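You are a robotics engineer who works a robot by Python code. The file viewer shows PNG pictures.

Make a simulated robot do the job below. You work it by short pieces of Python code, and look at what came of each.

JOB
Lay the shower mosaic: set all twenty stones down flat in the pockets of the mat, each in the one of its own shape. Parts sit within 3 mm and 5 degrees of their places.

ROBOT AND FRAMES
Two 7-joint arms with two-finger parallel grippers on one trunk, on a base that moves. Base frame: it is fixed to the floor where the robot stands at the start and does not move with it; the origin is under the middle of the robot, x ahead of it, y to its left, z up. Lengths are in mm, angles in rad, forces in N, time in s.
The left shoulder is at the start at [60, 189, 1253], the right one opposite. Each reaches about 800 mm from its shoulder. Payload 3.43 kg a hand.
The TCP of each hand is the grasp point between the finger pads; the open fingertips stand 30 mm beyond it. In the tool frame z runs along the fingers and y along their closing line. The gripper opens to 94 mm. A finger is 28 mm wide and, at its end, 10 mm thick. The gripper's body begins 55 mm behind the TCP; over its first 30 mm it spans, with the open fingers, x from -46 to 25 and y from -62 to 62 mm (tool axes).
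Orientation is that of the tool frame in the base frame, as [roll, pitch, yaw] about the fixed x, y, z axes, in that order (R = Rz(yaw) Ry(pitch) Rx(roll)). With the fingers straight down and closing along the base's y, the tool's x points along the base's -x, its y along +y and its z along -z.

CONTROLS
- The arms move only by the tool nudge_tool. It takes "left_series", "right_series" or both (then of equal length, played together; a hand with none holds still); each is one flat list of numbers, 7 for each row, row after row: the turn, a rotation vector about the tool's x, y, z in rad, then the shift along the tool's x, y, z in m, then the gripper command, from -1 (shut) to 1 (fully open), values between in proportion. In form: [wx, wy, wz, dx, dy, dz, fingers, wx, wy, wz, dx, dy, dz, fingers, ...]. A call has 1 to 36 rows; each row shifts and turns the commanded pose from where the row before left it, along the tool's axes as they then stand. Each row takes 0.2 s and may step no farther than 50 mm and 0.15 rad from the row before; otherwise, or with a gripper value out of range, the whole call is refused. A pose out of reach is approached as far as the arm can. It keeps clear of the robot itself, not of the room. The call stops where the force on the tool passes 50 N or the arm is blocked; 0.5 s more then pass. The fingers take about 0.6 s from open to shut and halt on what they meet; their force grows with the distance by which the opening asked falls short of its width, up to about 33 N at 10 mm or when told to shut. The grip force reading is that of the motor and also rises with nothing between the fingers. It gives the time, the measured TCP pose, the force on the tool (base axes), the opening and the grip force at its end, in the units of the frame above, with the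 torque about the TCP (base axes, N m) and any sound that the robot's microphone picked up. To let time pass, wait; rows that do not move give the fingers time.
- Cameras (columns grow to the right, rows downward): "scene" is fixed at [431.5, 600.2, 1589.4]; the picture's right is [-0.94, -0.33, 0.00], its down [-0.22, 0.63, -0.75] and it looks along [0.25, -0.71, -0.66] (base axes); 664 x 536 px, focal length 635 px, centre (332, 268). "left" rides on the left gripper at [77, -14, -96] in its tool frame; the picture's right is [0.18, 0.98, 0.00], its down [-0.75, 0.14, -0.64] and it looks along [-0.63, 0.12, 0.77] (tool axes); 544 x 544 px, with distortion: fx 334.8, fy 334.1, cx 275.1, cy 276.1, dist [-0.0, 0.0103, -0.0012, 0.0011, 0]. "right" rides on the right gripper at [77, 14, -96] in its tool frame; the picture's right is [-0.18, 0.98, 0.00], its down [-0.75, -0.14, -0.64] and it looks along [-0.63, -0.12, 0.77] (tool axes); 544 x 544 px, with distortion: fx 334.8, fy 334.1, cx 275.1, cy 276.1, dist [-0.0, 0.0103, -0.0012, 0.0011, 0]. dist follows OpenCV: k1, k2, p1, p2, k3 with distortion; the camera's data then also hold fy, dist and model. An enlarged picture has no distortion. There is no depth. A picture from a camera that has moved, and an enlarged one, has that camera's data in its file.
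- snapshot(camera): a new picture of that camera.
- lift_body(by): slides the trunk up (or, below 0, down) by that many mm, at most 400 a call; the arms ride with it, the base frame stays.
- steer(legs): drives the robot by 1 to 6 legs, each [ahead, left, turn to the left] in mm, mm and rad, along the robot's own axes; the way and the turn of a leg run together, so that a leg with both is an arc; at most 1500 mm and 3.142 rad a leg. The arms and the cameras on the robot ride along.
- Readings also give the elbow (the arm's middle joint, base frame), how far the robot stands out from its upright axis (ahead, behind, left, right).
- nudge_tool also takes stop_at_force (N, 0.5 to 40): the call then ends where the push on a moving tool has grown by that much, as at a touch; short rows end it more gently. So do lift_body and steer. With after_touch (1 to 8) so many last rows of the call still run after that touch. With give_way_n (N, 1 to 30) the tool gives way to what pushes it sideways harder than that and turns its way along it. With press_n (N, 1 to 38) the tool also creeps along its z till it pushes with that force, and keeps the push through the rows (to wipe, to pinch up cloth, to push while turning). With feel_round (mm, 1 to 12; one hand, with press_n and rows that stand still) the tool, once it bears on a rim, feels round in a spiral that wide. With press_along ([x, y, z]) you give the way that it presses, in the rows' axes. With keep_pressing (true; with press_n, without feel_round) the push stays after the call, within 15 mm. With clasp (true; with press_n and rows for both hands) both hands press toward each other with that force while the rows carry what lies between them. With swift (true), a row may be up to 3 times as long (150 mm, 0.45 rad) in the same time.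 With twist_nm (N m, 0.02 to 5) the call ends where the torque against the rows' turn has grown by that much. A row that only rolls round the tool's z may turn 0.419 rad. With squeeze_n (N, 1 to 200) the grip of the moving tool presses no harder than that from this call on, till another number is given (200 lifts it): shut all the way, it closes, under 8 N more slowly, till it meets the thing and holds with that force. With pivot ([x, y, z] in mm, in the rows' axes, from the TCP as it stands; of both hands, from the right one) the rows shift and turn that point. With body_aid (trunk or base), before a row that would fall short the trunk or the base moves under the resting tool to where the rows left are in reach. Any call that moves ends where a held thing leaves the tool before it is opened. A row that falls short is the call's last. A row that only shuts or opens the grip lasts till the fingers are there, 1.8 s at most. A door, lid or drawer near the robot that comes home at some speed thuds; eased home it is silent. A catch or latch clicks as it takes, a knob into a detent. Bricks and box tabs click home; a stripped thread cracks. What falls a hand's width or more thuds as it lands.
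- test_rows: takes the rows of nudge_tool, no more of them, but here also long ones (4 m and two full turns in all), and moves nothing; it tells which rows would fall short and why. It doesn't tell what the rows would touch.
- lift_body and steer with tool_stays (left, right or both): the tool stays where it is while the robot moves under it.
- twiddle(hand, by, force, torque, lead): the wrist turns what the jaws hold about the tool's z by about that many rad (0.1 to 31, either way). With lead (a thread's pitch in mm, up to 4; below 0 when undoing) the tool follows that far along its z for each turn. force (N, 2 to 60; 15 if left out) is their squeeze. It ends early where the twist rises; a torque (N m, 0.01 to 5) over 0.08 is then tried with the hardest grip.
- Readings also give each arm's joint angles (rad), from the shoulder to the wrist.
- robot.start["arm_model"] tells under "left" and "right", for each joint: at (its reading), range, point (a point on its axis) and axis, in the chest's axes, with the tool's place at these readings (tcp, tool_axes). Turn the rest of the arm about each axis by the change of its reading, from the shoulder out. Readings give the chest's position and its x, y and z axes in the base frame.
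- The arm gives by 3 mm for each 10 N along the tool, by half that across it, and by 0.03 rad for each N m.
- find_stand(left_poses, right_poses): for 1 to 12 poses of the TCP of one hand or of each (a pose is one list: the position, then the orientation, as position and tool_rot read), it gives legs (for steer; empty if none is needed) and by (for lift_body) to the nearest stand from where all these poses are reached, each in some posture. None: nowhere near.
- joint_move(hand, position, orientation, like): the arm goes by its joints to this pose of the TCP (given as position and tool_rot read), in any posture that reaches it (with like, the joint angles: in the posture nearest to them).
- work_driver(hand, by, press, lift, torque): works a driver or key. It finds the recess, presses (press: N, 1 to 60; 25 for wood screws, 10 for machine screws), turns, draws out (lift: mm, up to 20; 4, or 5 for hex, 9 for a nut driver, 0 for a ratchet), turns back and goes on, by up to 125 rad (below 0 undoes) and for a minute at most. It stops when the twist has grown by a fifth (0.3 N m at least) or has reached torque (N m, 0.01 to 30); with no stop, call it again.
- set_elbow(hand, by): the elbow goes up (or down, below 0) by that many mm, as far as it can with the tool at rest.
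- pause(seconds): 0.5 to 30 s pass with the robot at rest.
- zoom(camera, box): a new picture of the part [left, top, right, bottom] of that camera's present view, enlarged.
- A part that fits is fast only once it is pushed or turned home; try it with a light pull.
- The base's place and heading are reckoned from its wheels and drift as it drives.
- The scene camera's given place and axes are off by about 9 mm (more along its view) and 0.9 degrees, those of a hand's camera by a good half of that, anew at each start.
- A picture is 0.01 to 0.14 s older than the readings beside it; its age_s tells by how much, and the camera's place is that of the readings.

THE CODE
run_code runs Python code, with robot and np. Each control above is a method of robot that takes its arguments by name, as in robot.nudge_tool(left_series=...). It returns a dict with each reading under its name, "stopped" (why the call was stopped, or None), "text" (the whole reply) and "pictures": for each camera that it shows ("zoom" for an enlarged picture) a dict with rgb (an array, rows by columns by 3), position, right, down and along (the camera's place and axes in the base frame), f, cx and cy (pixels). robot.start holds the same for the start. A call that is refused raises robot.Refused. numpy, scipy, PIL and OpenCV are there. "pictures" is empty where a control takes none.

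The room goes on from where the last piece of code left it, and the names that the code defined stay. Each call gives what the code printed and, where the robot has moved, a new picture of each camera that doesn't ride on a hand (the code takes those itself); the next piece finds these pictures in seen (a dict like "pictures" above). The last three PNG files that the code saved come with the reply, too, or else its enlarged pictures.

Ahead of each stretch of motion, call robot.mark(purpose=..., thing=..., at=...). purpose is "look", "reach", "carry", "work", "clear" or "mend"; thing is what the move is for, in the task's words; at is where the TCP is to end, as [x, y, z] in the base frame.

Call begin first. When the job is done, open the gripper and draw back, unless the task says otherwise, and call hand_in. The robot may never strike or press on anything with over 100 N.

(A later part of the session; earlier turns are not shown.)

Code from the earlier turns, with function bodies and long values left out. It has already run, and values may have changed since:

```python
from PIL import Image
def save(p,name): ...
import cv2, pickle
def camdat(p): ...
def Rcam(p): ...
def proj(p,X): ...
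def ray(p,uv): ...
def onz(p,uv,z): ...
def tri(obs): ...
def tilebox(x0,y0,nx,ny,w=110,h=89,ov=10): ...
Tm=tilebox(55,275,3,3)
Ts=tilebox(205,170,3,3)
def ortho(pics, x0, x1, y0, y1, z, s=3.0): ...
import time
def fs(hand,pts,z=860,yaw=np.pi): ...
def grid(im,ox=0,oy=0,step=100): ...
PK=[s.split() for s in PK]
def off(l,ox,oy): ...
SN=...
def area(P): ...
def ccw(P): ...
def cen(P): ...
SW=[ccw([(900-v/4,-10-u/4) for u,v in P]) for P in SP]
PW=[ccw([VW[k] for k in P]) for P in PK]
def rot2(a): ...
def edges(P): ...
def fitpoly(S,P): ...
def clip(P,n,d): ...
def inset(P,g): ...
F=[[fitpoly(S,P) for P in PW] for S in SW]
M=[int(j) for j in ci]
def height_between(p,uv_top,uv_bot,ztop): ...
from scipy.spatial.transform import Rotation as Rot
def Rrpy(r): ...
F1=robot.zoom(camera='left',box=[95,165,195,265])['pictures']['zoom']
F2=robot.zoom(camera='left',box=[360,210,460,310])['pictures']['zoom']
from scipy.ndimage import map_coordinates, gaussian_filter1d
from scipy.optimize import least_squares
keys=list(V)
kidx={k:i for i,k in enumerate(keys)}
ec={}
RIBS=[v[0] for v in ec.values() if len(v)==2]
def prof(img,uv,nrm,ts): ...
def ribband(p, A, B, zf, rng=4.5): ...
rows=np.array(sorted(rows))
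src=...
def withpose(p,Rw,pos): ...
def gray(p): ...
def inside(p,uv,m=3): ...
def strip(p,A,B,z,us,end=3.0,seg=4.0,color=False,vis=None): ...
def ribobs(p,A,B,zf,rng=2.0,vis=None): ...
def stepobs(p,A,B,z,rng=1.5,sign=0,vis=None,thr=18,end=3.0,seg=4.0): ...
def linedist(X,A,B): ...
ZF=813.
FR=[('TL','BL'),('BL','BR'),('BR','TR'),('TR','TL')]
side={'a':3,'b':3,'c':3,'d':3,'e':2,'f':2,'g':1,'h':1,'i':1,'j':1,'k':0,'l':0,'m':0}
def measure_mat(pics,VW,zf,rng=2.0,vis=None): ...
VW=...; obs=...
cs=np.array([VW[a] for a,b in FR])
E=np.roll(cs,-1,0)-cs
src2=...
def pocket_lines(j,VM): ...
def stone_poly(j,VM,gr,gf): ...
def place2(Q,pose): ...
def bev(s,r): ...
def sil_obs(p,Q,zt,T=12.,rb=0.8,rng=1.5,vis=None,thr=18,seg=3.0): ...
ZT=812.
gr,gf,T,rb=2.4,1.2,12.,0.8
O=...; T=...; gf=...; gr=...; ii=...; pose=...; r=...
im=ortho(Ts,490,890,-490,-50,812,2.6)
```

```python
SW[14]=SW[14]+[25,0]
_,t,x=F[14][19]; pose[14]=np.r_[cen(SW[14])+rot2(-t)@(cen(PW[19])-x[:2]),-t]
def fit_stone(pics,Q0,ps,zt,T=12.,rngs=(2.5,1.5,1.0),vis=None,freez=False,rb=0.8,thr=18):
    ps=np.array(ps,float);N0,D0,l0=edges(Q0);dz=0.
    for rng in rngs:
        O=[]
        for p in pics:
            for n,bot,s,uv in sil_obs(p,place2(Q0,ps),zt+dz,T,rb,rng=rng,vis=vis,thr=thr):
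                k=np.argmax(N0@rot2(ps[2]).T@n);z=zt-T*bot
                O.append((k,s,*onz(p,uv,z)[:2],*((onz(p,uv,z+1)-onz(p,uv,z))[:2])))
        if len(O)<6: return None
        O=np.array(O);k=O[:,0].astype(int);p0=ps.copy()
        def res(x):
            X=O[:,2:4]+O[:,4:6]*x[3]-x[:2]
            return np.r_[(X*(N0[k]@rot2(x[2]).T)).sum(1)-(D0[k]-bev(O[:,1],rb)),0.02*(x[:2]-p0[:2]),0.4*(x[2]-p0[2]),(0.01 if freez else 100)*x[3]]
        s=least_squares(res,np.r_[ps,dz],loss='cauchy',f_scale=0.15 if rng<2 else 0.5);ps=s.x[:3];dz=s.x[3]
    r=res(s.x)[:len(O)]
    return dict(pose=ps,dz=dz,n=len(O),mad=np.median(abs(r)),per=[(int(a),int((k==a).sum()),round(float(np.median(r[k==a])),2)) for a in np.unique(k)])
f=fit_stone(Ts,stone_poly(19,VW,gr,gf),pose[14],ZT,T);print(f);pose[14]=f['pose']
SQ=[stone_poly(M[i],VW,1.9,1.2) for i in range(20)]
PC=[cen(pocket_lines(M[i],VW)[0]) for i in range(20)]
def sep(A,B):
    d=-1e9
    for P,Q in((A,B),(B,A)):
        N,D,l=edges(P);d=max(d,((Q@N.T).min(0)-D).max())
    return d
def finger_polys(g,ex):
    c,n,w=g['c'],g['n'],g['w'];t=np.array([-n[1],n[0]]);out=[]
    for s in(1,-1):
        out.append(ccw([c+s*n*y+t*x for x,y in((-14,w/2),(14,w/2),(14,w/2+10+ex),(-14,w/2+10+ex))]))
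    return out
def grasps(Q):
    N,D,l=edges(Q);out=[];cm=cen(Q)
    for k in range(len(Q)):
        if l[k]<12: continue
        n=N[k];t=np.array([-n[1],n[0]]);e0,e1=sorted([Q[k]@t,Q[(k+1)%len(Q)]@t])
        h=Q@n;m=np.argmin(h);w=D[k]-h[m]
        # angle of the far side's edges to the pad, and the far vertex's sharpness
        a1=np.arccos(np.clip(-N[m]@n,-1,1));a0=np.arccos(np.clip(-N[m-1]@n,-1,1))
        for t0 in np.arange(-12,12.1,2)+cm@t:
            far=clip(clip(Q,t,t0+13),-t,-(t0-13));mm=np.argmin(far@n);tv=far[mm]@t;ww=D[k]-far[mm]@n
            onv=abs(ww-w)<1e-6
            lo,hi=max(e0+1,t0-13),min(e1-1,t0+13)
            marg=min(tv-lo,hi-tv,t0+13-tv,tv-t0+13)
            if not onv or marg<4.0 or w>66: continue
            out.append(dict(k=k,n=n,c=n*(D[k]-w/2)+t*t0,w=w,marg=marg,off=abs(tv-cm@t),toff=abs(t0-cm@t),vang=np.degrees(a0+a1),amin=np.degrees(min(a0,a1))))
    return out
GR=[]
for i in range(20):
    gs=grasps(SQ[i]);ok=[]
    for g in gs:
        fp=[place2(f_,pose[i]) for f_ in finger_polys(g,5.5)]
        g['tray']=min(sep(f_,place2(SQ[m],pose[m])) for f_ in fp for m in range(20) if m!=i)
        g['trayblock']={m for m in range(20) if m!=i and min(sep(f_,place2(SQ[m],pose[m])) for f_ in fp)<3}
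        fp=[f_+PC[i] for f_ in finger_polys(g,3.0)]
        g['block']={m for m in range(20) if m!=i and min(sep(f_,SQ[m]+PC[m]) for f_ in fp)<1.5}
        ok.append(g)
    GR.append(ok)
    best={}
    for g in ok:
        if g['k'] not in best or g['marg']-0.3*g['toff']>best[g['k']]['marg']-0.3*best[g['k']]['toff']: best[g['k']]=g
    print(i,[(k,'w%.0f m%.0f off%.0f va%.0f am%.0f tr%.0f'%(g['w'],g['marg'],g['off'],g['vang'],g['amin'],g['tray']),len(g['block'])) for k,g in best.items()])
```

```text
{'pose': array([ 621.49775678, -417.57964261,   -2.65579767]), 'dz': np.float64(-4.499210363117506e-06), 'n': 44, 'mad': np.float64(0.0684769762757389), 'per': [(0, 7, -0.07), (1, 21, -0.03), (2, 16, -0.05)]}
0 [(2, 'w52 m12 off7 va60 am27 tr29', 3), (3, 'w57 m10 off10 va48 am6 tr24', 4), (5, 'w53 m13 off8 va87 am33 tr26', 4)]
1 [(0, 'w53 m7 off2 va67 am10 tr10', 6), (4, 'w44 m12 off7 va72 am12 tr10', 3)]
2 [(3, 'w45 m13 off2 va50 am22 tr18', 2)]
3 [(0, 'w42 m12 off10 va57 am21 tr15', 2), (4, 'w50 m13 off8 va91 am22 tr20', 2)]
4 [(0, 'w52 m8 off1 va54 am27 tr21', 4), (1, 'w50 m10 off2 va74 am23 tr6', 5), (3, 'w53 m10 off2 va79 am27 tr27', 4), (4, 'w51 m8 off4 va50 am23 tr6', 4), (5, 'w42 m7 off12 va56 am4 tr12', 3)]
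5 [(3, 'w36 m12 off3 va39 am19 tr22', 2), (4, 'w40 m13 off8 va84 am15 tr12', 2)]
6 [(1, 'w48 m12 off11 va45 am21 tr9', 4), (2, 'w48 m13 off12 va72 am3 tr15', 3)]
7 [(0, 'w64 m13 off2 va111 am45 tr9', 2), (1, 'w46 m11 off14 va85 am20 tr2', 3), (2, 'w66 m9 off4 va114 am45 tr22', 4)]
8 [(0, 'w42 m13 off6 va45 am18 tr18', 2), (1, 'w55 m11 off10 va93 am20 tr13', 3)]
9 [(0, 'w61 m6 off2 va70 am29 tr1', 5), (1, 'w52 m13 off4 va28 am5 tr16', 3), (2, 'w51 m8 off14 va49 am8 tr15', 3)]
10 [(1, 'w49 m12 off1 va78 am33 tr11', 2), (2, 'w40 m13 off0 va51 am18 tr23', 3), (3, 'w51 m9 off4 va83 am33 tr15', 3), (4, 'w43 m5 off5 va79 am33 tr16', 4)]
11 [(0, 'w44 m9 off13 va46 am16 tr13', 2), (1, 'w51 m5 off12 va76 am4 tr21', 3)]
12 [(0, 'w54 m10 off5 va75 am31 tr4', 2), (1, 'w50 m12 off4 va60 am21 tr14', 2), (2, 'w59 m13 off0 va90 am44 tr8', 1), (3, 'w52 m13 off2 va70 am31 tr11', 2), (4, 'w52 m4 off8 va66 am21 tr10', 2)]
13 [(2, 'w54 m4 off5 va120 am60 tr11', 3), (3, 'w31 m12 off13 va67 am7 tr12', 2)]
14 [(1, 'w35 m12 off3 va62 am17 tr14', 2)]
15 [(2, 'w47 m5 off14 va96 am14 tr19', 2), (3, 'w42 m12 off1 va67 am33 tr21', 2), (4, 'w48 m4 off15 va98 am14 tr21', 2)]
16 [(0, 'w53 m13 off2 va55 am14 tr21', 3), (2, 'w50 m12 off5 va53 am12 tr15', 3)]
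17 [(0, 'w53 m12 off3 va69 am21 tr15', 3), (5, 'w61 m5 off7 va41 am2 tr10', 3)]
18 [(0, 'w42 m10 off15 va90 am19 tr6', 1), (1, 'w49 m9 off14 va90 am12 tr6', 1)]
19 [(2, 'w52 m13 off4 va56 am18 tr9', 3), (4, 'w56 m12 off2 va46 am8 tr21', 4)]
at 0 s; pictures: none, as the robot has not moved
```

```python
import random
def gq(g): return 0.03*max(0,10-g['marg'])*2+0.012*g['off']+0.004*max(0,g['vang']-70)+0.015*max(0,10-g['amin'])+0.01*g['toff']+0.02*max(0,g['w']-56)
GL=[]
for i in range(20):
    l=sorted([(gq(g),sum(1<<m for m in g['block']),sum(1<<m for m in g['trayblock']),k) for k,g in enumerate(GR[i]) if g['marg']>=6])
    GL.append(l)
def ev(order,ret=False):
    placed=0;tot=0;ch=[]
    for i in order:
        b=(9,None,None)
        for q,bl,tb,k in GL[i]:
            if tb&~placed: continue
            c=q+(1 if bl&placed else 0)
            if c<b[0]: b=(c,k,bool(bl&placed))
        tot+=b[0];placed|=1<<i;ch.append(b)
    return ch if ret else tot
best=(1e9,None);random.seed(1)
for rep in range(6):
    o=list(range(20));random.shuffle(o);c=ev(o)
    for it in range(12000):
        Tm_=0.4*(1-it/12000)+0.01
        o2=o[:];x=o2.pop(random.randrange(20));o2.insert(random.randrange(20),x);c2=ev(o2)
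        if c2<c or random.random()<np.exp((c-c2)/Tm_): o,c=o2,c2
        if c<best[0]: best=(c,o[:])
    print(c)
order=best[1]
for i,ch in zip(order,ev(order,True)):
    g=GR[i][ch[1]];print(i,'->',M[i],'blocked' if ch[2] else 'free','k%d w%.0f m%.0f off%.0f toff%.0f va%.0f am%.0f tr%.0f'%(g['k'],g['w'],g['marg'],g['off'],g['toff'],g['vang'],g['amin'],g['tray']))
```

```text
9.582102588388821
9.582102588388821
9.582102588388823
9.5887495308712
9.582102588388821
9.582102588388821
2 -> 4 free k3 w45 m11 off2 toff0 va50 am22 tr17
13 -> 10 free k3 w31 m10 off13 toff10 va67 am7 tr12
11 -> 17 free k0 w44 m9 off13 toff10 va46 am16 tr13
5 -> 2 free k3 w36 m10 off3 toff0 va39 am19 tr23
18 -> 0 free k0 w42 m10 off15 toff12 va90 am19 tr6
17 -> 5 blocked k0 w53 m12 off3 toff2 va69 am21 tr13
3 -> 16 free k0 w42 m11 off10 toff8 va57 am21 tr13
14 -> 19 free k1 w35 m10 off3 toff0 va62 am17 tr13
8 -> 18 free k0 w42 m11 off6 toff4 va45 am18 tr17
7 -> 9 free k1 w46 m11 off14 toff12 va85 am20 tr2
16 -> 11 free k0 w53 m11 off2 toff0 va55 am14 tr20
12 -> 15 blocked k3 w52 m11 off2 toff0 va70 am31 tr11
15 -> 3 free k3 w42 m12 off1 toff0 va67 am33 tr20
19 -> 8 blocked k4 w56 m11 off2 toff0 va46 am8 tr21
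0 -> 13 free k2 w52 m10 off7 toff4 va60 am27 tr27
1 -> 6 free k4 w44 m10 off7 toff4 va72 am12 tr11
10 -> 1 blocked k2 w40 m13 off0 toff0 va51 am18 tr23
9 -> 12 blocked k1 w52 m11 off4 toff2 va28 am5 tr17
4 -> 7 blocked k1 w50 m10 off2 toff0 va74 am23 tr6
6 -> 14 blocked k1 w48 m10 off11 toff8 va45 am21 tr7
at 0 s; pictures: none, as the robot has not moved
```

```python
def wrap(a): return (a+np.pi)%(2*np.pi)-np.pi
SH=np.array([451.,-18.])
def az(p): return np.arctan2(p[1]-SH[1],p[0]-SH[0])
def options(i,placed):
    out=[];seenk={}
    for q,bl,tb,k in GL[i]:
        if tb&~placed: continue
        g=GR[i][k];c=q+(1 if bl&placed else 0)+0.03*max(0,8-min(g['tray'],8))
        if g['k'] in seenk and seenk[g['k']][0]<=c: continue
        seenk[g['k']]=(c,k,bool(bl&placed))
    for c,k,b in seenk.values():
        g=GR[i][k];pp=place2(g['c'][None],pose[i])[0];pl_=g['c']+PC[i];ph=np.arctan2(g['n'][1],g['n'][0])
        for s in(1,-1):
            qa=wrap(ph+pose[i][2]+s*np.pi/2-az(pp)-np.pi);qb=wrap(ph+s*np.pi/2-az(pl_)-np.pi)
            if max(abs(qa),abs(qb))>2.75: continue
            out.append(dict(i=i,gk=k,s=s,blocked=b,c=c,aa=qa+az(pp),ab=qb+az(pl_),qa=qa,qb=qb,pp=pp,pl=pl_))
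    return out
def dp(order):
    placed=0;states=[(0,-1.52,[])]
    for i in order:
        ns=[]
        for o in options(i,placed):
            own=o['c']+0.12*abs(o['ab']-o['aa'])+0.1*max(0,abs(o['qb'])-2.0)+0.1*max(0,abs(o['qa'])-2.2)
            b=min(states,key=lambda s:s[0]+0.12*abs(o['aa']-s[1]))
            ns.append((b[0]+0.12*abs(o['aa']-b[1])+own,o['ab'],b[2]+[o]))
        if not ns: return (1e9,0,[])
        states=ns;placed|=1<<i
    return min(states,key=lambda s:s[0])
o=order[:];c=dp(o)[0];bb=(c,o[:]);t0=time.time();print(c)
for it in range(2500):
    Tm_=0.12*(1-it/2500)+0.01
    o2=o[:];x=o2.pop(random.randrange(20));o2.insert(random.randrange(20),x)
    if ev(o2)>best[0]+1.3: continue
    c2=dp(o2)[0]
    if c2<c or random.random()<np.exp((c-c2)/Tm_): o,c=o2,c2
    if c<bb[0]: bb=(c,o[:])
    if time.time()-t0>50: break
print(it,bb)
plan=dp(bb[1])[2]
for o in plan:
    g=GR[o['i']][o['gk']]
    print(o['i'],SN[o['i']],'->',M[o['i']],'BLK' if o['blocked'] else 'free','k%d w%.0f m%.0f off%.0f va%.0f am%.0f tr%.0f'%(g['k'],g['w'],g['marg'],g['off'],g['vang'],g['amin'],g['tray']),'q7 %.2f %.2f'%(o['qa'],o['qb']),'r %.0f %.0f'%(np.linalg.norm(o['pp']-SH),np.linalg.norm(o['pl']-SH)),'az %.0f %.0f'%(np.degrees(az(o['pp'])),np.degrees(az(o['pl']))))
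```

```text
1000000000.0
2499 (1000000000.0, [2, 13, 11, 5, 18, 17, 3, 14, 8, 7, 16, 12, 15, 19, 0, 1, 10, 9, 4, 6])
at 0 s; pictures: none, as the robot has not moved
```

```python
placed=0
for i in order:
    print(i,[(GR[i][o['gk']]['k'],round(o['qa'],2),round(o['qb'],2)) for o in options(i,placed)]);placed|=1<<i
for i in (2,14):
    g=GR[i][GL[i][0][3]];pp=place2(g['c'][None],pose[i])[0];pl_=g['c']+PC[i];ph=np.arctan2(g['n'][1],g['n'][0])
    print(i,[(wrap(ph+pose[i][2]+s*np.pi/2-az(pp)-np.pi),wrap(ph+s*np.pi/2-az(pl_)-np.pi)) for s in(1,-1)])
```

```text
2 [(3, np.float64(-0.21), np.float64(1.22))]
13 [(3, np.float64(-0.94), np.float64(-0.79)), (3, np.float64(2.2), np.float64(2.35))]
11 [(0, np.float64(-1.88), np.float64(0.9)), (0, np.float64(1.27), np.float64(-2.24))]
5 [(3, np.float64(-0.29), np.float64(1.02)), (4, np.float64(-1.47), np.float64(-0.17))]
18 [(0, np.float64(-2.68), np.float64(1.19)), (0, np.float64(0.46), np.float64(-1.95)), (1, np.float64(-1.68), np.float64(2.26)), (1, np.float64(1.46), np.float64(-0.88))]
17 []
3 [(0, np.float64(0.56), np.float64(0.78)), (0, np.float64(-2.58), np.float64(-2.36)), (4, np.float64(-1.39), np.float64(-1.17)), (4, np.float64(1.75), np.float64(1.97))]
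14 [(1, np.float64(1.4), np.float64(2.7)), (1, np.float64(-1.74), np.float64(-0.44))]
8 [(0, np.float64(0.36), np.float64(-2.15)), (1, np.float64(2.26), np.float64(-0.29))]
7 [(0, np.float64(0.29), np.float64(-2.32)), (1, np.float64(2.34), np.float64(-0.36)), (2, np.float64(1.11), np.float64(-1.54)), (2, np.float64(-2.03), np.float64(1.6))]
16 [(0, np.float64(-0.57), np.float64(0.05)), (2, np.float64(1.83), np.float64(2.46)), (2, np.float64(-1.32), np.float64(-0.68))]
12 [(3, np.float64(2.54), np.float64(-1.91)), (3, np.float64(-0.61), np.float64(1.23)), (1, np.float64(0.09), np.float64(1.91)), (0, np.float64(-1.15), np.float64(0.71)), (0, np.float64(1.99), np.float64(-2.43)), (2, np.float64(-1.91), np.float64(-0.09))]
15 [(3, np.float64(1.34), np.float64(-2.04)), (3, np.float64(-1.8), np.float64(1.1))]
19 [(4, np.float64(1.38), np.float64(-1.45)), (4, np.float64(-1.77), np.float64(1.69)), (2, np.float64(-1.1), np.float64(2.36)), (2, np.float64(2.04), np.float64(-0.78))]
0 [(2, np.float64(-2.3), np.float64(2.24)), (2, np.float64(0.85), np.float64(-0.9)), (5, np.float64(1.43), np.float64(-0.31)), (3, np.float64(-0.75), np.float64(-2.53)), (3, np.float64(2.39), np.float64(0.61))]
1 [(4, np.float64(-0.25), np.float64(1.51)), (0, np.float64(-1.33), np.float64(0.41)), (0, np.float64(1.81), np.float64(-2.73))]
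10 [(2, np.float64(0.18), np.float64(-0.26)), (1, np.float64(1.96), np.float64(1.52)), (1, np.float64(-1.18), np.float64(-1.62)), (3, np.float64(-1.75), np.float64(-2.19)), (3, np.float64(1.39), np.float64(0.95))]
9 [(1, np.float64(0.04), np.float64(1.19)), (2, np.float64(1.53), np.float64(2.68)), (2, np.float64(-1.61), np.float64(-0.46))]
4 [(1, np.float64(-0.89), np.float64(1.76)), (1, np.float64(2.25), np.float64(-1.38)), (3, np.float64(0.9), np.float64(-2.74)), (3, np.float64(-2.25), np.float64(0.4)), (0, np.float64(-1.77), np.float64(0.88)), (0, np.float64(1.37), np.float64(-2.26)), (4, np.float64(1.84), np.float64(-1.79)), (4, np.float64(-1.31), np.float64(1.35)), (5, np.float64(-0.02), np.float64(2.65))]
6 [(1, np.float64(1.52), np.float64(1.93)), (1, np.float64(-1.62), np.float64(-1.21)), (2, np.float64(0.29), np.float64(0.72))]
2 [(np.float64(2.9348871670454617), np.float64(-1.9168084444949238)), (np.float64(-0.2067054865443314), np.float64(1.224784209094869))]
14 [(np.float64(1.3968297623194275), np.float64(2.699131262378737)), (np.float64(-1.7447628912703657), np.float64(-0.4424613912110562))]
at 0 s; pictures: none, as the robot has not moved
```

```python
GL=[sorted([(gq(g),sum(1<<m for m in g['block']),sum(1<<m for m in g['trayblock']),k) for k,g in enumerate(GR[i]) if g['marg']>=4.5]) for i in range(20)]
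def options(i,placed,lim=2.88):
    out=[];seenk={}
    for q,bl,tb,k in GL[i]:
        if tb&~placed: continue
        g=GR[i][k];c=q+(1 if bl&placed else 0)+0.03*max(0,8-min(g['tray'],8))
        if g['k'] in seenk and seenk[g['k']][0]<=c: continue
        seenk[g['k']]=(c,k,bool(bl&placed))
    for c,k,b in seenk.values():
        g=GR[i][k];pp=place2(g['c'][None],pose[i])[0];pl_=g['c']+PC[i];ph=np.arctan2(g['n'][1],g['n'][0])
        for s in(1,-1):
            qa=wrap(ph+pose[i][2]+s*np.pi/2-az(pp)-np.pi);qb=wrap(ph+s*np.pi/2-az(pl_)-np.pi)
            if max(abs(qa),abs(qb))>lim: continue
            out.append(dict(i=i,gk=k,s=s,blocked=b,c=c+2*max(0,max(abs(qa),abs(qb))-2.7),aa=qa+az(pp),ab=qb+az(pl_),qa=qa,qb=qb,pp=pp,pl=pl_))
    return out
o=order[:];c=dp(o)[0];bb=(c,o[:]);t0=time.time();print(c)
NI=12000
for it in range(NI):
    Tm_=0.12*(1-it/NI)+0.01
    o2=o[:];x=o2.pop(random.randrange(20));o2.insert(random.randrange(20),x)
    if ev(o2)>best[0]+1.3: continue
    c2=dp(o2)[0]
    if c2<c or random.random()<np.exp((c-c2)/Tm_): o,c=o2,c2
    if c<bb[0]: bb=(c,o[:])
    if time.time()-t0>80: break
print(it,bb)
plan=dp(bb[1])[2]
def showplan(plan):
  for o in plan:
    g=GR[o['i']][o['gk']]
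    print(o['i'],SN[o['i']],'->',M[o['i']],'BLK' if o['blocked'] else 'free','k%d w%.0f m%.0f off%.0f va%.0f am%.0f tr%.0f'%(g['k'],g['w'],g['marg'],g['off'],g['vang'],g['amin'],g['tray']),'q7 %.2f %.2f'%(o['qa'],o['qb']),'r %.0f %.0f'%(np.linalg.norm(o['pp']-SH),np.linalg.norm(o['pl']-SH)),'az %.0f %.0f'%(np.degrees(az(o['pp'])),np.degrees(az(o['pl']))))
showplan(plan)
```

```text
17.39628780456721
11999 (np.float64(14.95974089743038), [12, 11, 13, 3, 17, 18, 5, 15, 14, 8, 2, 7, 19, 16, 0, 1, 10, 4, 9, 6])
12 white -> 15 free k3 w52 m11 off2 va70 am31 tr11 q7 -0.61 1.23 r 315 429 az -49 36
11 green -> 17 free k0 w44 m9 off13 va46 am16 tr13 q7 1.27 -2.24 r 269 350 az -33 24
13 green -> 10 free k3 w31 m10 off13 va67 am7 tr12 q7 -0.94 -0.79 r 374 477 az -61 31
3 black -> 16 free k0 w42 m11 off10 va57 am21 tr13 q7 0.56 0.78 r 479 386 az -47 30
17 gray -> 5 free k5 w61 m5 off7 va41 am2 tr7 q7 2.06 -0.71 r 251 494 az -60 27
18 black -> 0 free k1 w49 m9 off14 va90 am12 tr6 q7 1.46 -0.88 r 319 537 az -68 24
5 yellow -> 2 free k3 w36 m10 off3 va39 am19 tr23 q7 -0.29 1.02 r 322 481 az -15 17
15 gray -> 3 free k3 w42 m12 off1 va67 am33 tr20 q7 1.34 -2.04 r 165 456 az -19 12
14 gray -> 19 free k1 w35 m10 off3 va62 am17 tr13 q7 -1.74 -0.44 r 438 307 az -67 11
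8 yellow -> 18 free k0 w42 m11 off6 va45 am18 tr17 q7 0.36 -2.15 r 419 327 az -52 19
2 white -> 4 free k3 w45 m11 off2 va50 am22 tr17 q7 -0.21 1.22 r 445 432 az -37 5
7 yellow -> 9 free k1 w46 m11 off14 va85 am20 tr2 q7 2.34 -0.36 r 384 371 az -44 7
19 green -> 8 BLK k4 w56 m11 off2 va46 am8 tr21 q7 1.38 -1.45 r 400 408 az -77 11
16 yellow -> 11 BLK k0 w53 m11 off2 va55 am14 tr20 q7 -0.57 0.05 r 194 435 az -45 28
0 white -> 13 free k2 w52 m10 off7 va60 am27 tr27 q7 0.85 -0.90 r 402 385 az -13 17
1 white -> 6 free k4 w44 m10 off7 va72 am12 tr11 q7 -0.25 1.51 r 413 451 az -25 22
10 green -> 1 BLK k1 w49 m12 off1 va78 am33 tr11 q7 1.96 1.52 r 249 501 az -16 21
4 black -> 7 BLK k1 w50 m10 off2 va74 am23 tr6 q7 2.25 -1.38 r 538 438 az -54 17
9 gray -> 12 BLK k1 w52 m11 off4 va28 am5 tr17 q7 0.04 1.19 r 484 401 az -60 23
6 black -> 14 BLK k1 w48 m10 off11 va45 am21 tr7 q7 1.52 1.93 r 346 353 az -31 10
at 0 s; pictures: none, as the robot has not moved
```

```python
h=-1.52;d=np.array([259-2.2,31+1.2]);leg=rot2(-h)@d
robot.mark(purpose='reach',thing='stones on the tray',at=[311,-380,1108])
r=robot.steer(legs=[[0,0,h-0.004],[float(leg[0]),float(leg[1]),0]])
print(r['text']);last=r
```

```text
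time_s: 5.6
left_position: [308.7, -373.8, 1108.4]
left_tool_rot: [3.138, -0.001, 1.644]
left_contact_force: [-0.2, -0.6, 0.5]
left_wrist_torque: [0.03, 0.0, 0.01]
left_gripper_width: 94.2
left_finger_force: 0.0
left_joint angles: [-0.421, 0.375, 0.312, 1.763, 0.0, 0.693, 0.421]
left_elbow: [379.4, -181.8, 1501.2]
right_position: [46.2, -325.0, 1057.0]
right_tool_rot: [3.137, -0.001, 1.645]
right_contact_force: [-0.2, 0.5, -0.9]
right_wrist_torque: [0.01, -0.02, 0.03]
right_gripper_width: 93.9
right_finger_force: 0.0
right_joint angles: [0.133, 0.304, 0.344, 2.182, 0.0, 0.312, -0.133]
right_elbow: [56.3, -208.5, 1507.9]
trunk travel left (down, up): [-825.0, 165.0]
robot x, y, heading: [250.7, 41.2, -1.493]
stands out: [467.0, 259.0, 272.0, 292.0]
chest position: [246.3, 34.3, 1252.0]
chest axes: [[0.0735, -0.9973, -0.0018], [0.9973, 0.0735, 0.0032], [-0.0031, -0.002, 1.0]]
at 6 s; pictures: scene
```

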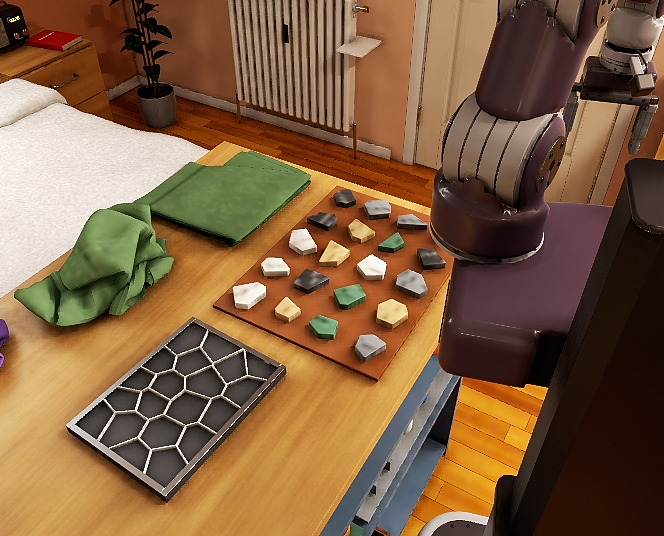

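```python
src3='''
def Rdown(alpha):
    c,s=np.cos(alpha),np.sin(alpha);return np.array([[c,s,0],[s,-c,0],[0,0,-1.]])
def tcp(r): return np.array(r['left_position'],float),Rrpy(r['left_tool_rot'])
def rows_from(p,Rm,seq):
    out=[]
    for q,Rq,f in seq:
        w=Rot.from_matrix(Rm.T@Rq).as_rotvec();d=Rm.T@(np.asarray(q)-p)/1000
        out+=[*map(float,w),*map(float,d),float(f)];p,Rm=np.asarray(q,float),Rq
    return out
'''
exec(src3)
r=robot.snapshot(camera='left');L1=r['pictures']['left'];print(r.keys());save(L1,'a.png')
p,Rm=tcp(last);print((L1['position']-p)@Rm, Rcam(L1)@Rm)
a0=np.arctan2(Rm[1,0],Rm[0,0])
for o in plan:
    seq=[]
    aa,ab=o['aa']+np.pi,o['ab']+np.pi
    for xy,z,al in((o['pp'],930,(a0+aa)/2),(o['pp'],880,aa),(o['pp'],838,aa),(o['pp'],880,aa),((o['pp']+o['pl'])/2+[40,0],880,(aa+ab)/2),(o['pl'],880,ab),(o['pl'],845,ab)):
        seq.append((np.r_[xy,z],Rdown(al),0))
    try: print(o['i'],robot.test_rows(left_series=rows_from(p,Rm,seq))['text'][:400])
    except Exception as e: print(o['i'],e)
```

```text
dict_keys(['stopped', 'text', 'taken', 'pictures'])
[ 77.88273944 -12.99375617 -98.26948254] [[ 0.1852066   0.98269866 -0.00136255]
 [-0.75352603  0.14112476 -0.64209214]
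 [-0.6307908   0.11994642  0.76662626]]
12 every row is in reach
11 every row is in reach
13 every row is in reach
3 every row is in reach
17 every row is in reach
18 every row is in reach
5 every row is in reach
15 left hand would fall short: row 1, 2 (row 1: the arm would meet the robot's body; short by 150.0 mm and 0.419 rad; another posture of the arm reaches the last pose; with body_aid the robot looks for a place from which the rows are in reach)
14 every row is in reach
8 every row is in reach
2 every row is in reach
7 every row is in reach
19 every row is in reach
16 every row is in reach
0 every row is in reach
1 every row is in reach
10 every row is in reach
4 every row is in reach
9 every row is in reach
6 every row is in reach
at 6 s; pictures: scene, a.png
```

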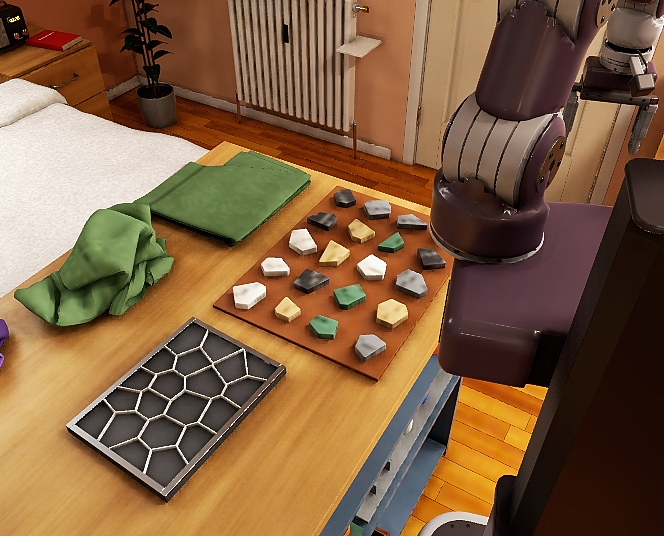

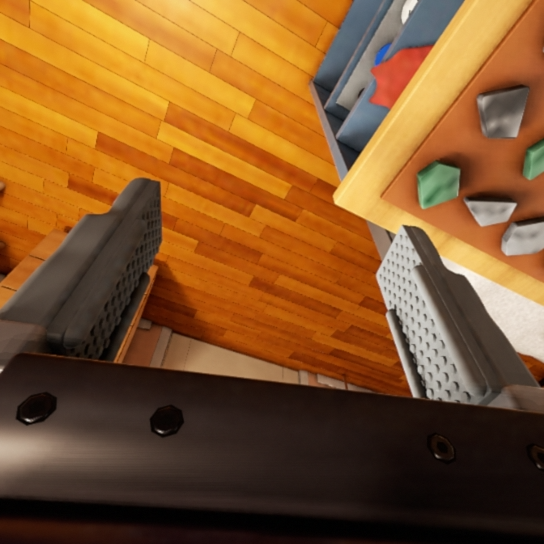

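```python
src4='''
def gcmd(w): return float(np.clip(w/47.0-1,-1,1))
def bez(P,t):
    P=np.array(P,float)
    while len(P)>1: P=P[:-1]*(1-t)+P[1:]*t
    return P[0]
def timed(fn,vmax=44.,wmax=0.14,nmin=2,ramp=2.0):
    """fn(t)->(pos,alpha,grip); samples it with an eased speed"""
    ts=np.linspace(0,1,401);S=[fn(t) for t in ts]
    P=np.array([s[0] for s in S]);A=np.array([s[1] for s in S])
    c=np.r_[0,np.cumsum(np.maximum(np.linalg.norm(np.diff(P,axis=0),axis=1)/vmax,abs(np.diff(A))/wmax)+1e-6)]
    n=nmin
    while True:
        k=np.arange(n)+0.5;v=np.minimum(1,np.minimum(k/ramp,(n-k)/(ramp*1.25)))
        if v.sum()>=c[-1]: break
        n+=1
    return [fn(t) for t in np.interp(np.cumsum(v)/v.sum()*c[-1],c,ts)]
def ss(t,a=0,b=1):
    t=np.clip((t-a)/(b-a),0,1);return t*t*(3-2*t)
LOG=[]
def play(seq,test=False,**kw):
    """seq: (pos, R or alpha, grip) in commanded coordinates"""
    global CMD,last
    seq=[(np.array(q,float),Rdown(a) if np.ndim(a)==0 else a,f) for q,a,f in seq]
    rows=rows_from(CMD[0],CMD[1],seq)
    if test: return robot.test_rows(left_series=rows)['text']
    r=robot.nudge_tool(left_series=rows,**kw);last=r
    CMD=seq[-1];p,Rm=tcp(r)
    e=Rot.from_matrix(Rm@CMD[1].T).as_rotvec()
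    print('t',r['time_s'],'n',len(seq),'stopped',r['stopped'],'pos',p,'err',(p-CMD[0]).round(1),e.round(4),'F',r['left_contact_force'],'w',r['left_gripper_width'],r['left_finger_force'],'chest',r['chest position'])
    LOG.append((CMD,{k:v for k,v in r.items() if k!='pictures'}))
    return r
def slim(p): return {k:v for k,v in p.items() if not k.startswith('_')}
SHOTS=[]
def shot(boxes=(),tag=''):
    full=robot.snapshot(camera='left')['pictures']['left']
    zs=[robot.zoom(camera='left',box=[int(v) for v in b])['pictures']['zoom'] for b in boxes]
    s=dict(full=full,zs=zs,tag=tag,cmd=CMD,read={k:v for k,v in last.items() if k!='pictures'});SHOTS.append(s)
    p,Rm=tcp(last);print('shot',len(SHOTS)-1,tag,'cam in tool',((full['position']-p)@Rm).round(2),'cam in cmd',((full['position']-CMD[0])@CMD[1]).round(2))
    return s
GRID6=[[x,y,x+200,y+200] for y in(0,190) for x in(0,172,344)]
'''
exec(src4)
p,Rm=tcp(last);CMD=(p,Rm,1.0)
s0=shot([[344,40,544,240]],'stand')
o=plan[0];al=o['aa']+np.pi;a0=np.arctan2(Rm[1,0],Rm[0,0])
tgt=np.r_[o['pp']+[-25,-5],950]
fn=lambda t:(bez([p,[480,-330,1090],[600,-275,1010],tgt],t),a0+(al-a0)*t,1+(gcmd(68)-1)*ss(t,0.1,0.8))
seq=timed(fn);print(play(seq,test=True))
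robot.mark(purpose='reach',thing='white stone',at=[float(o['pp'][0]),float(o['pp'][1]),840.])
r=play(seq);print(r['text'],r['pictures'].keys())
t0=time.time();s1=shot(GRID6,'over tray');print(time.time()-t0)
save(s1['full'],'a.png');save(s1['zs'][1],'b.png')
```

```text
shot 0 stand cam in tool [ 77.88 -12.99 -98.27] cam in cmd [ 77.88 -12.99 -98.27]
every row is in reach
t 8.7 n 11 stopped None pos [ 635.9 -259.1  948.1] err [ 4.6  3.2 -1.9] [ 0.0017  0.0028 -0.0006] F [0.0, 0.1, 0.6] w 68.1 0.0 chest [250.1, 36.2, 1252.9]
time_s: 8.7
left_position: [635.9, -259.1, 948.1]
left_tool_rot: [-3.139, -0.002, 1.673]
left_contact_force: [0.0, 0.1, 0.6]
left_wrist_torque: [-0.01, -0.02, -0.01]
left_gripper_width: 68.1
left_finger_force: 0.0
left_joint angles: [0.585, 0.559, 0.614, 1.829, 0.016, 0.141, -0.571]
left_elbow: [590.4, -202.1, 1415.1]
right_position: [49.7, -324.9, 1057.0]
right_tool_rot: [3.141, -0.001, 1.645]
right_contact_force: [-0.6, 0.0, -0.7]
right_wrist_torque: [-0.03, -0.03, -0.02]
right_gripper_width: 93.9
right_finger_force: 0.1
right_joint angles: [0.133, 0.304, 0.344, 2.182, 0.002, 0.312, -0.134]
right_elbow: [56.3, -208.5, 1507.9]
left joints allow a turn about the tool's z of: [2.443, -3.491]
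trunk travel left (down, up): [-825.0, 165.0]
robot x, y, heading: [250.8, 41.2, -1.493]
stands out: [392.0, 259.0, 413.0, 288.0]
chest position: [250.1, 36.2, 1252.9]
chest axes: [[0.0736, -0.9973, -0.0013], [0.9973, 0.0736, -0.0005], [0.0006, -0.0013, 1.0]] dict_keys([])
shot 1 over tray cam in tool [ 75.43 -14.35 -97.41] cam in cmd [ 77.94  -9.12 -95.7 ]
6.1304919719696045
at 9 s; pictures: scene, a.png, b.png
```

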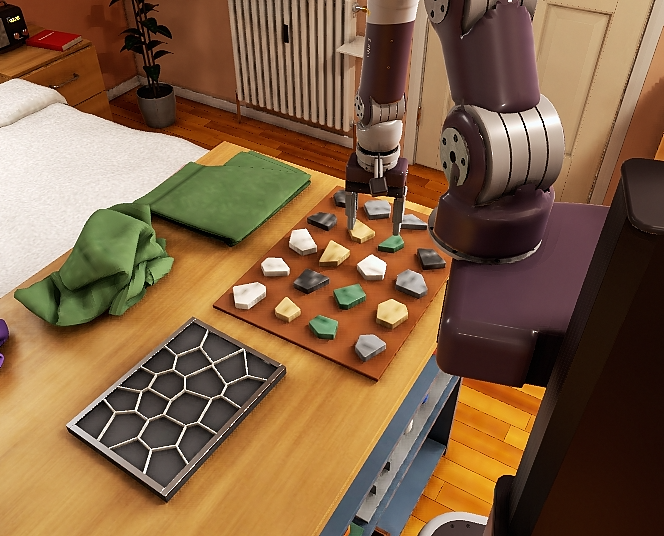

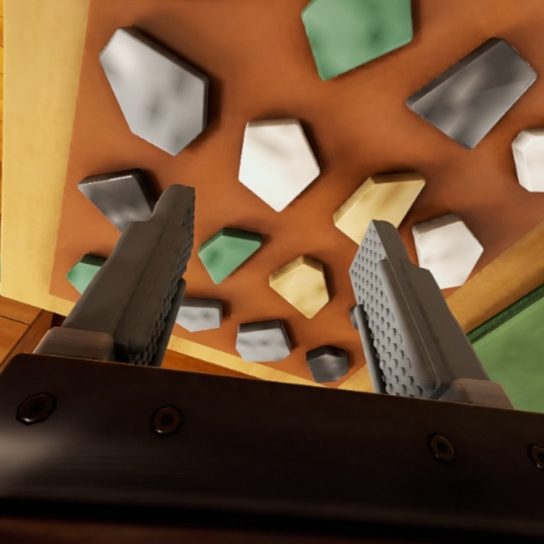

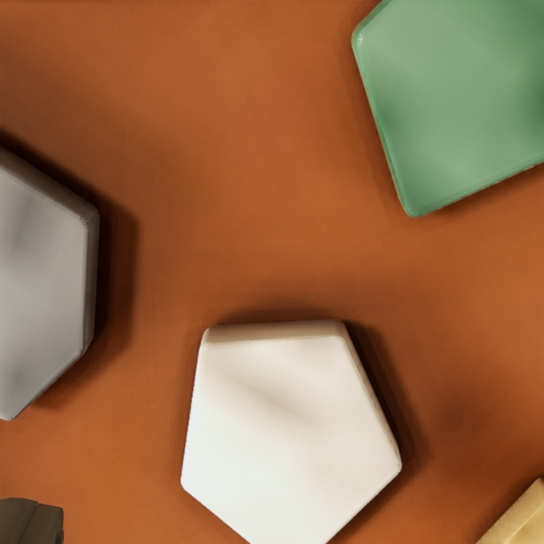

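```python
for q in [s1['full']]+s1['zs']: print(q['position'],q['along'],q['right'],q['age_s'],q['f'],q['cx'],q['cy'])
r=robot.snapshot(camera='left');print(r['text'],r['taken'])
def overlay(p,polys,scale=2,col=(0,0,255)):
    im=cv2.resize(p['rgb'],None,fx=scale,fy=scale,interpolation=cv2.INTER_CUBIC)
    for P in polys:
        c=col
        if isinstance(P,tuple): P,c=P
        if (((P-p['position'])@np.asarray(p['along']))<5).any(): continue
        uv=(proj(p,P)+0.5)*scale-0.5
        if abs(uv).max()>2e4: continue
        cv2.polylines(im,[(uv*16).round().astype(np.int32)],len(P)>2,c,1,cv2.LINE_AA,4)
    return im
def at_z(Q,z): return np.c_[Q,np.full(len(Q),float(z))]
Image.fromarray(overlay(s1['full'],[at_z(place2(SQ[i],pose[i]),812) for i in range(20)])).save('a.png')
```

```text
[ 614.2 -185.7 1045.7] [ 0.1785 -0.6144 -0.7685] [ 0.9593  0.2823 -0.0029] 0.123 334.8 275.1 276.1
[ 614.2 -185.7 1045.7] [ 0.1785 -0.6144 -0.7685] [ 0.9593  0.2823 -0.0029] 0.123 913.4 748.1 749.6
[ 614.2 -185.7 1045.7] [ 0.1785 -0.6144 -0.7685] [ 0.9593  0.2823 -0.0029] 0.123 911.2 280.7 748.7
[ 614.2 -185.7 1045.7] [ 0.1785 -0.6144 -0.7685] [ 0.9593  0.2823 -0.0029] 0.123 916.0 -186.2 750.2
[ 614.2 -185.7 1045.7] [ 0.1785 -0.6144 -0.7685] [ 0.9593  0.2823 -0.0029] 0.123 908.2 746.2 233.7
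[ 614.2 -185.7 1045.7] [ 0.1785 -0.6144 -0.7685] [ 0.9593  0.2823 -0.0029] 0.123 908.2 280.7 233.7
[ 614.2 -185.7 1045.7] [ 0.1785 -0.6144 -0.7685] [ 0.9593  0.2823 -0.0029] 0.123 909.4 -184.2 233.7
taken
at 9 s; pictures: a.png
```

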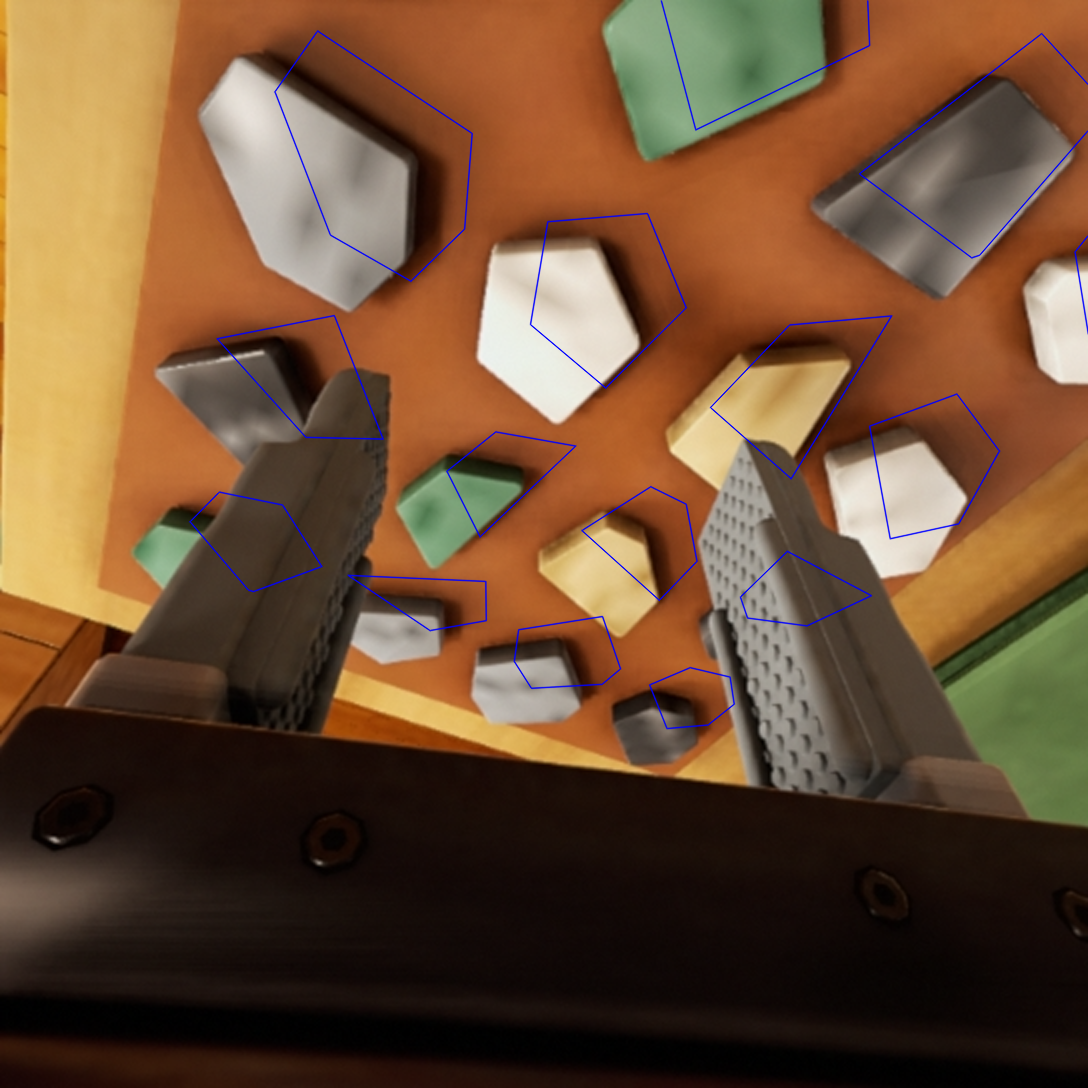

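```python
G1=robot.zoom(camera='left',box=[125,175,225,275])['pictures']['zoom']
G2=robot.zoom(camera='left',box=[330,205,430,305])['pictures']['zoom']
print(camdat(G1),camdat(G2))
Image.fromarray(cv2.resize(G1['rgb'],None,fx=2,fy=2,interpolation=cv2.INTER_CUBIC)).save('a.png')
Image.fromarray(cv2.resize(G2['rgb'],None,fx=2,fy=2,interpolation=cv2.INTER_CUBIC)).save('b.png')
Sg=robot.zoom(camera='scene',box=[325,150,435,239])['pictures']['zoom'];save(Sg,'c.png');print(camdat(Sg))
```

```text
{'position': array([ 614.2, -185.7, 1045.7]), 'right': array([ 0.9593,  0.2823, -0.0029]), 'down': array([ 0.2188, -0.7368,  0.6397]), 'along': array([ 0.1785, -0.6144, -0.7685]), 'f': 1818.0, 'cx': 815.9, 'cy': 549.6, 'age_s': 0.123} {'position': array([ 614.2, -185.7, 1045.7]), 'right': array([ 0.9593,  0.2823, -0.0029]), 'down': array([ 0.2188, -0.7368,  0.6397]), 'along': array([ 0.1785, -0.6144, -0.7685]), 'f': 1819.5, 'cx': -297.1, 'cy': 386.5, 'age_s': 0.123}
{'position': array([ 431.6,  600.2, 1589.4]), 'right': array([-0.9434, -0.3315,  0.    ]), 'down': array([-0.22  ,  0.626 , -0.7481]), 'along': array([ 0.248 , -0.7058, -0.6636]), 'f': 3822.2, 'cx': 42.9, 'cy': 710.7, 'age_s': 0.109}
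at 9 s; pictures: a.png, b.png, c.png
```

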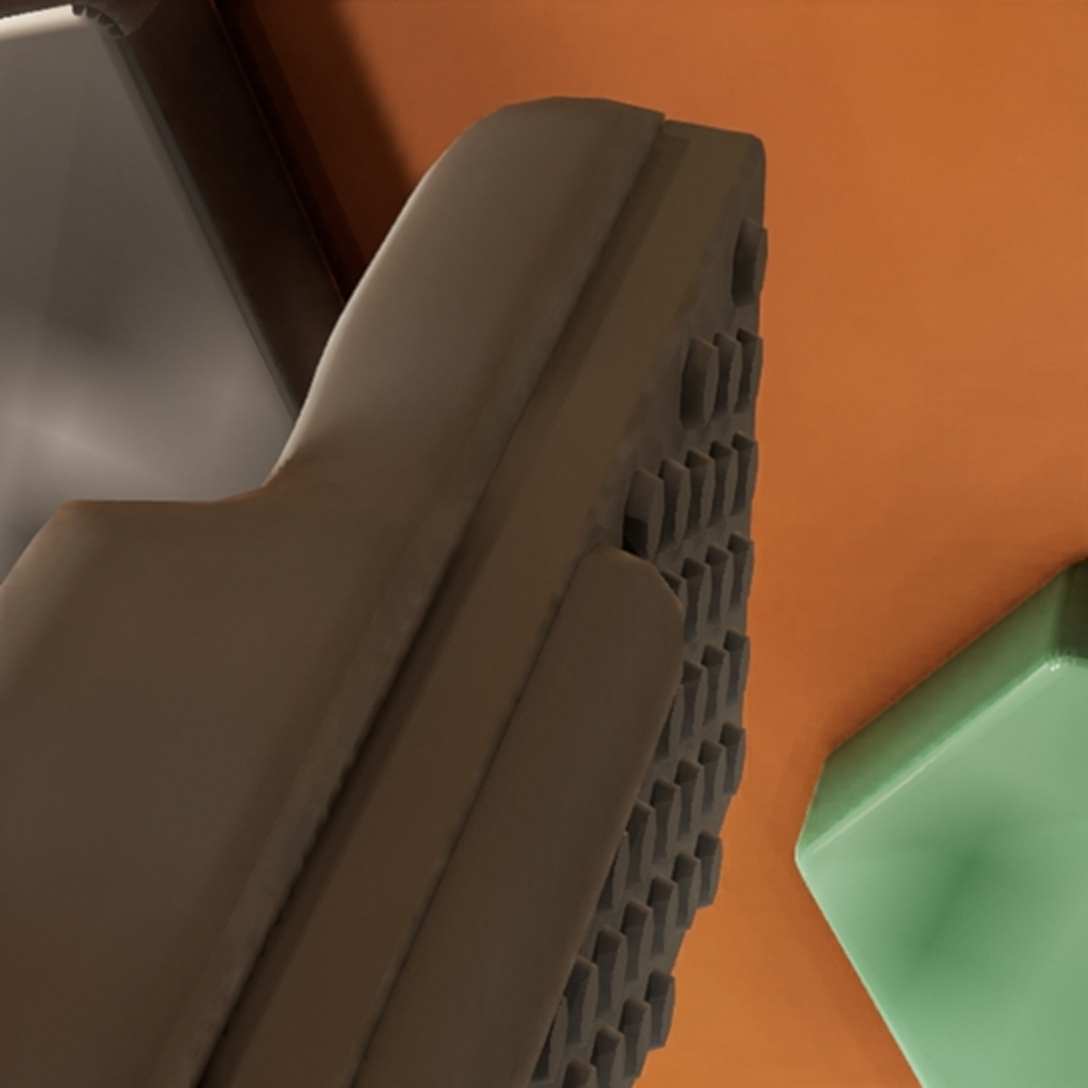

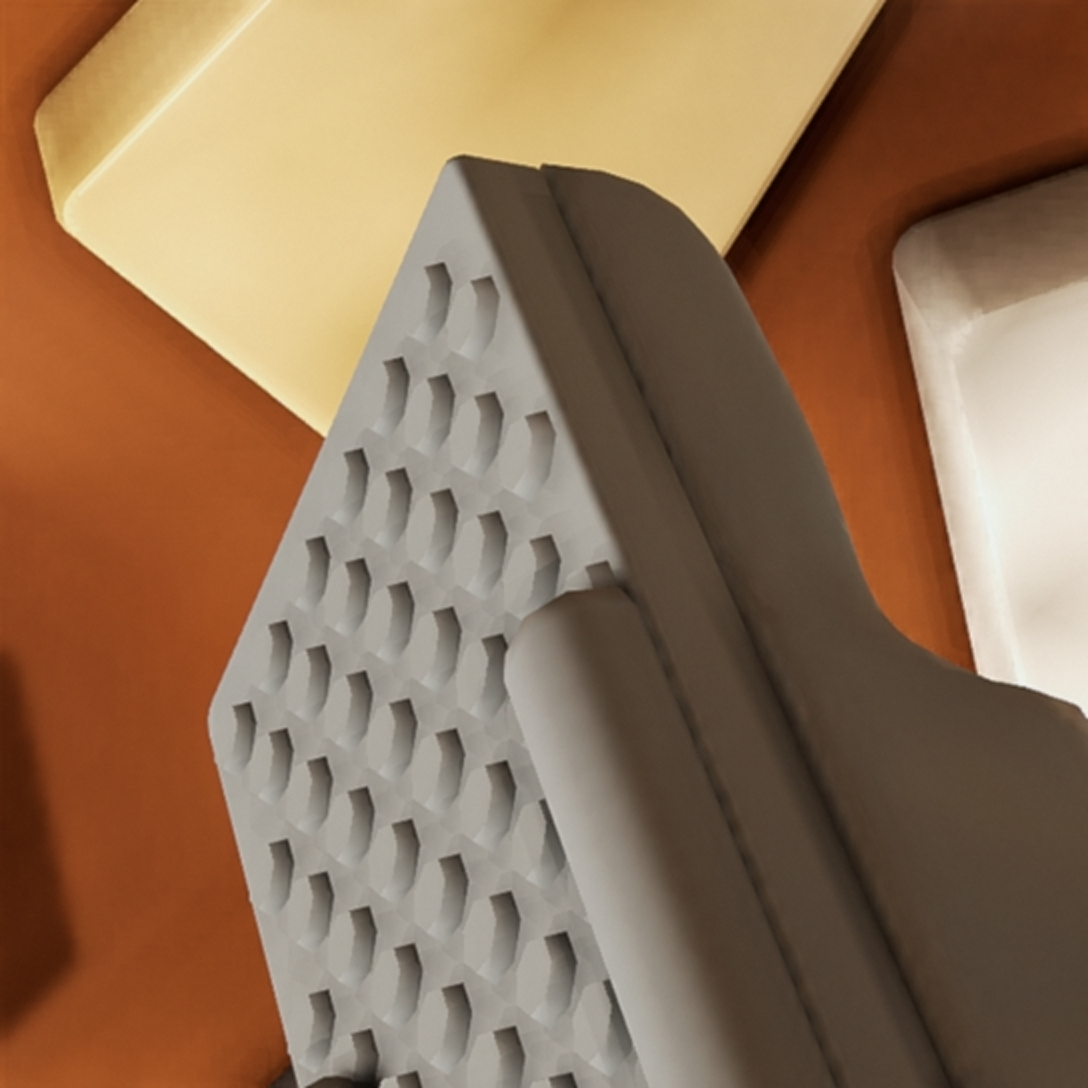

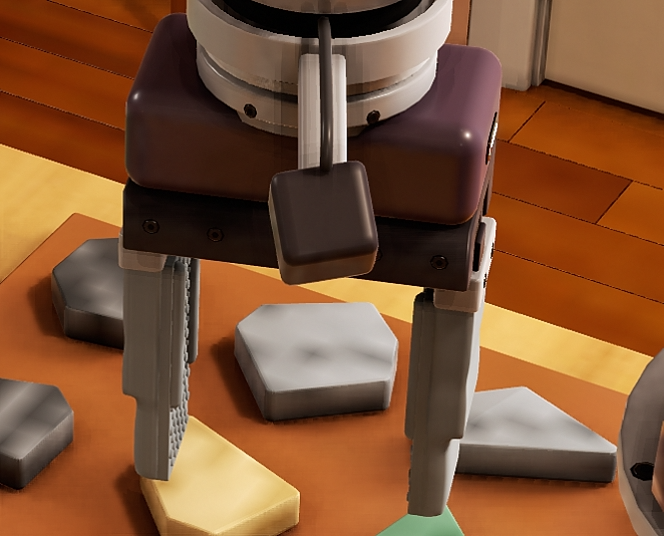

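```python
RC0=np.array([[0.18466,0.98280,0],[-0.75423,0.14171,-0.64113],[-0.63010,0.11839,0.76743]])
U,_,Vt=np.linalg.svd(RC0);RC0=U@Vt;PC0=np.array([77.,-14,-96])
fo=[(F1,94.2,-1,14,0,(714,178)),(F1,94.2,-1,-14,0,(732,835)),(F1,94.2,-1,14,1,(609,157)),(G1,68.1,-1,14,0,(765,137)),(G1,68.1,-1,14,1,(666,119)),
(F2,94.2,1,14,0,(455,156)),(F2,94.2,1,-14,0,(176,712)),(F2,94.2,1,14,1,(545,170)),(G2,68.1,1,14,0,(452,153)),(G2,68.1,1,-14,0,(207,718)),(G2,68.1,1,14,1,(542,167))]
def res(x):
    Rc=RC0@Rot.from_rotvec(x[:3]).as_matrix().T;out=[]
    for p,w,s,xx,nt,uv in fo:
        out+=list((proj(withpose(p,Rc,x[3:6]),np.array([xx*x[8]/14,s*(w/2+x[6]+nt*x[7]),30.]))-(np.array(uv)-0.5)/2))
    return np.r_[out,x[:3]/0.008,(x[8]-14)/1.0]
sol=least_squares(res,np.r_[0,0,0,PC0,2,3,14]);print(sol.x.round(4),res(sol.x).round(1))
print(np.sqrt(np.diag(np.linalg.inv(sol.jac.T@sol.jac))).round(4))
HEf=sol.x.copy()
```

```text
[ 6.60000e-03 -2.20000e-03 -4.60000e-03  7.48679e+01 -1.53249e+01
 -8.93982e+01  1.31850e+00  3.53980e+00  1.39415e+01] [-0.4 -0.3  0.  -0.5 -0.2  0.9  1.1 -0.  -0.5 -0.1  0.3 -0.4 -0.1 -0.2
 -0.9  0.4  0.3 -0.8  0.3  0.9  0.1  0.2  0.8 -0.3 -0.6 -0.1]
[0.0027 0.0046 0.0015 0.6209 0.4583 0.5345 0.1544 0.0509 0.0679]
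at 9 s; pictures: none, as the robot has not moved
```

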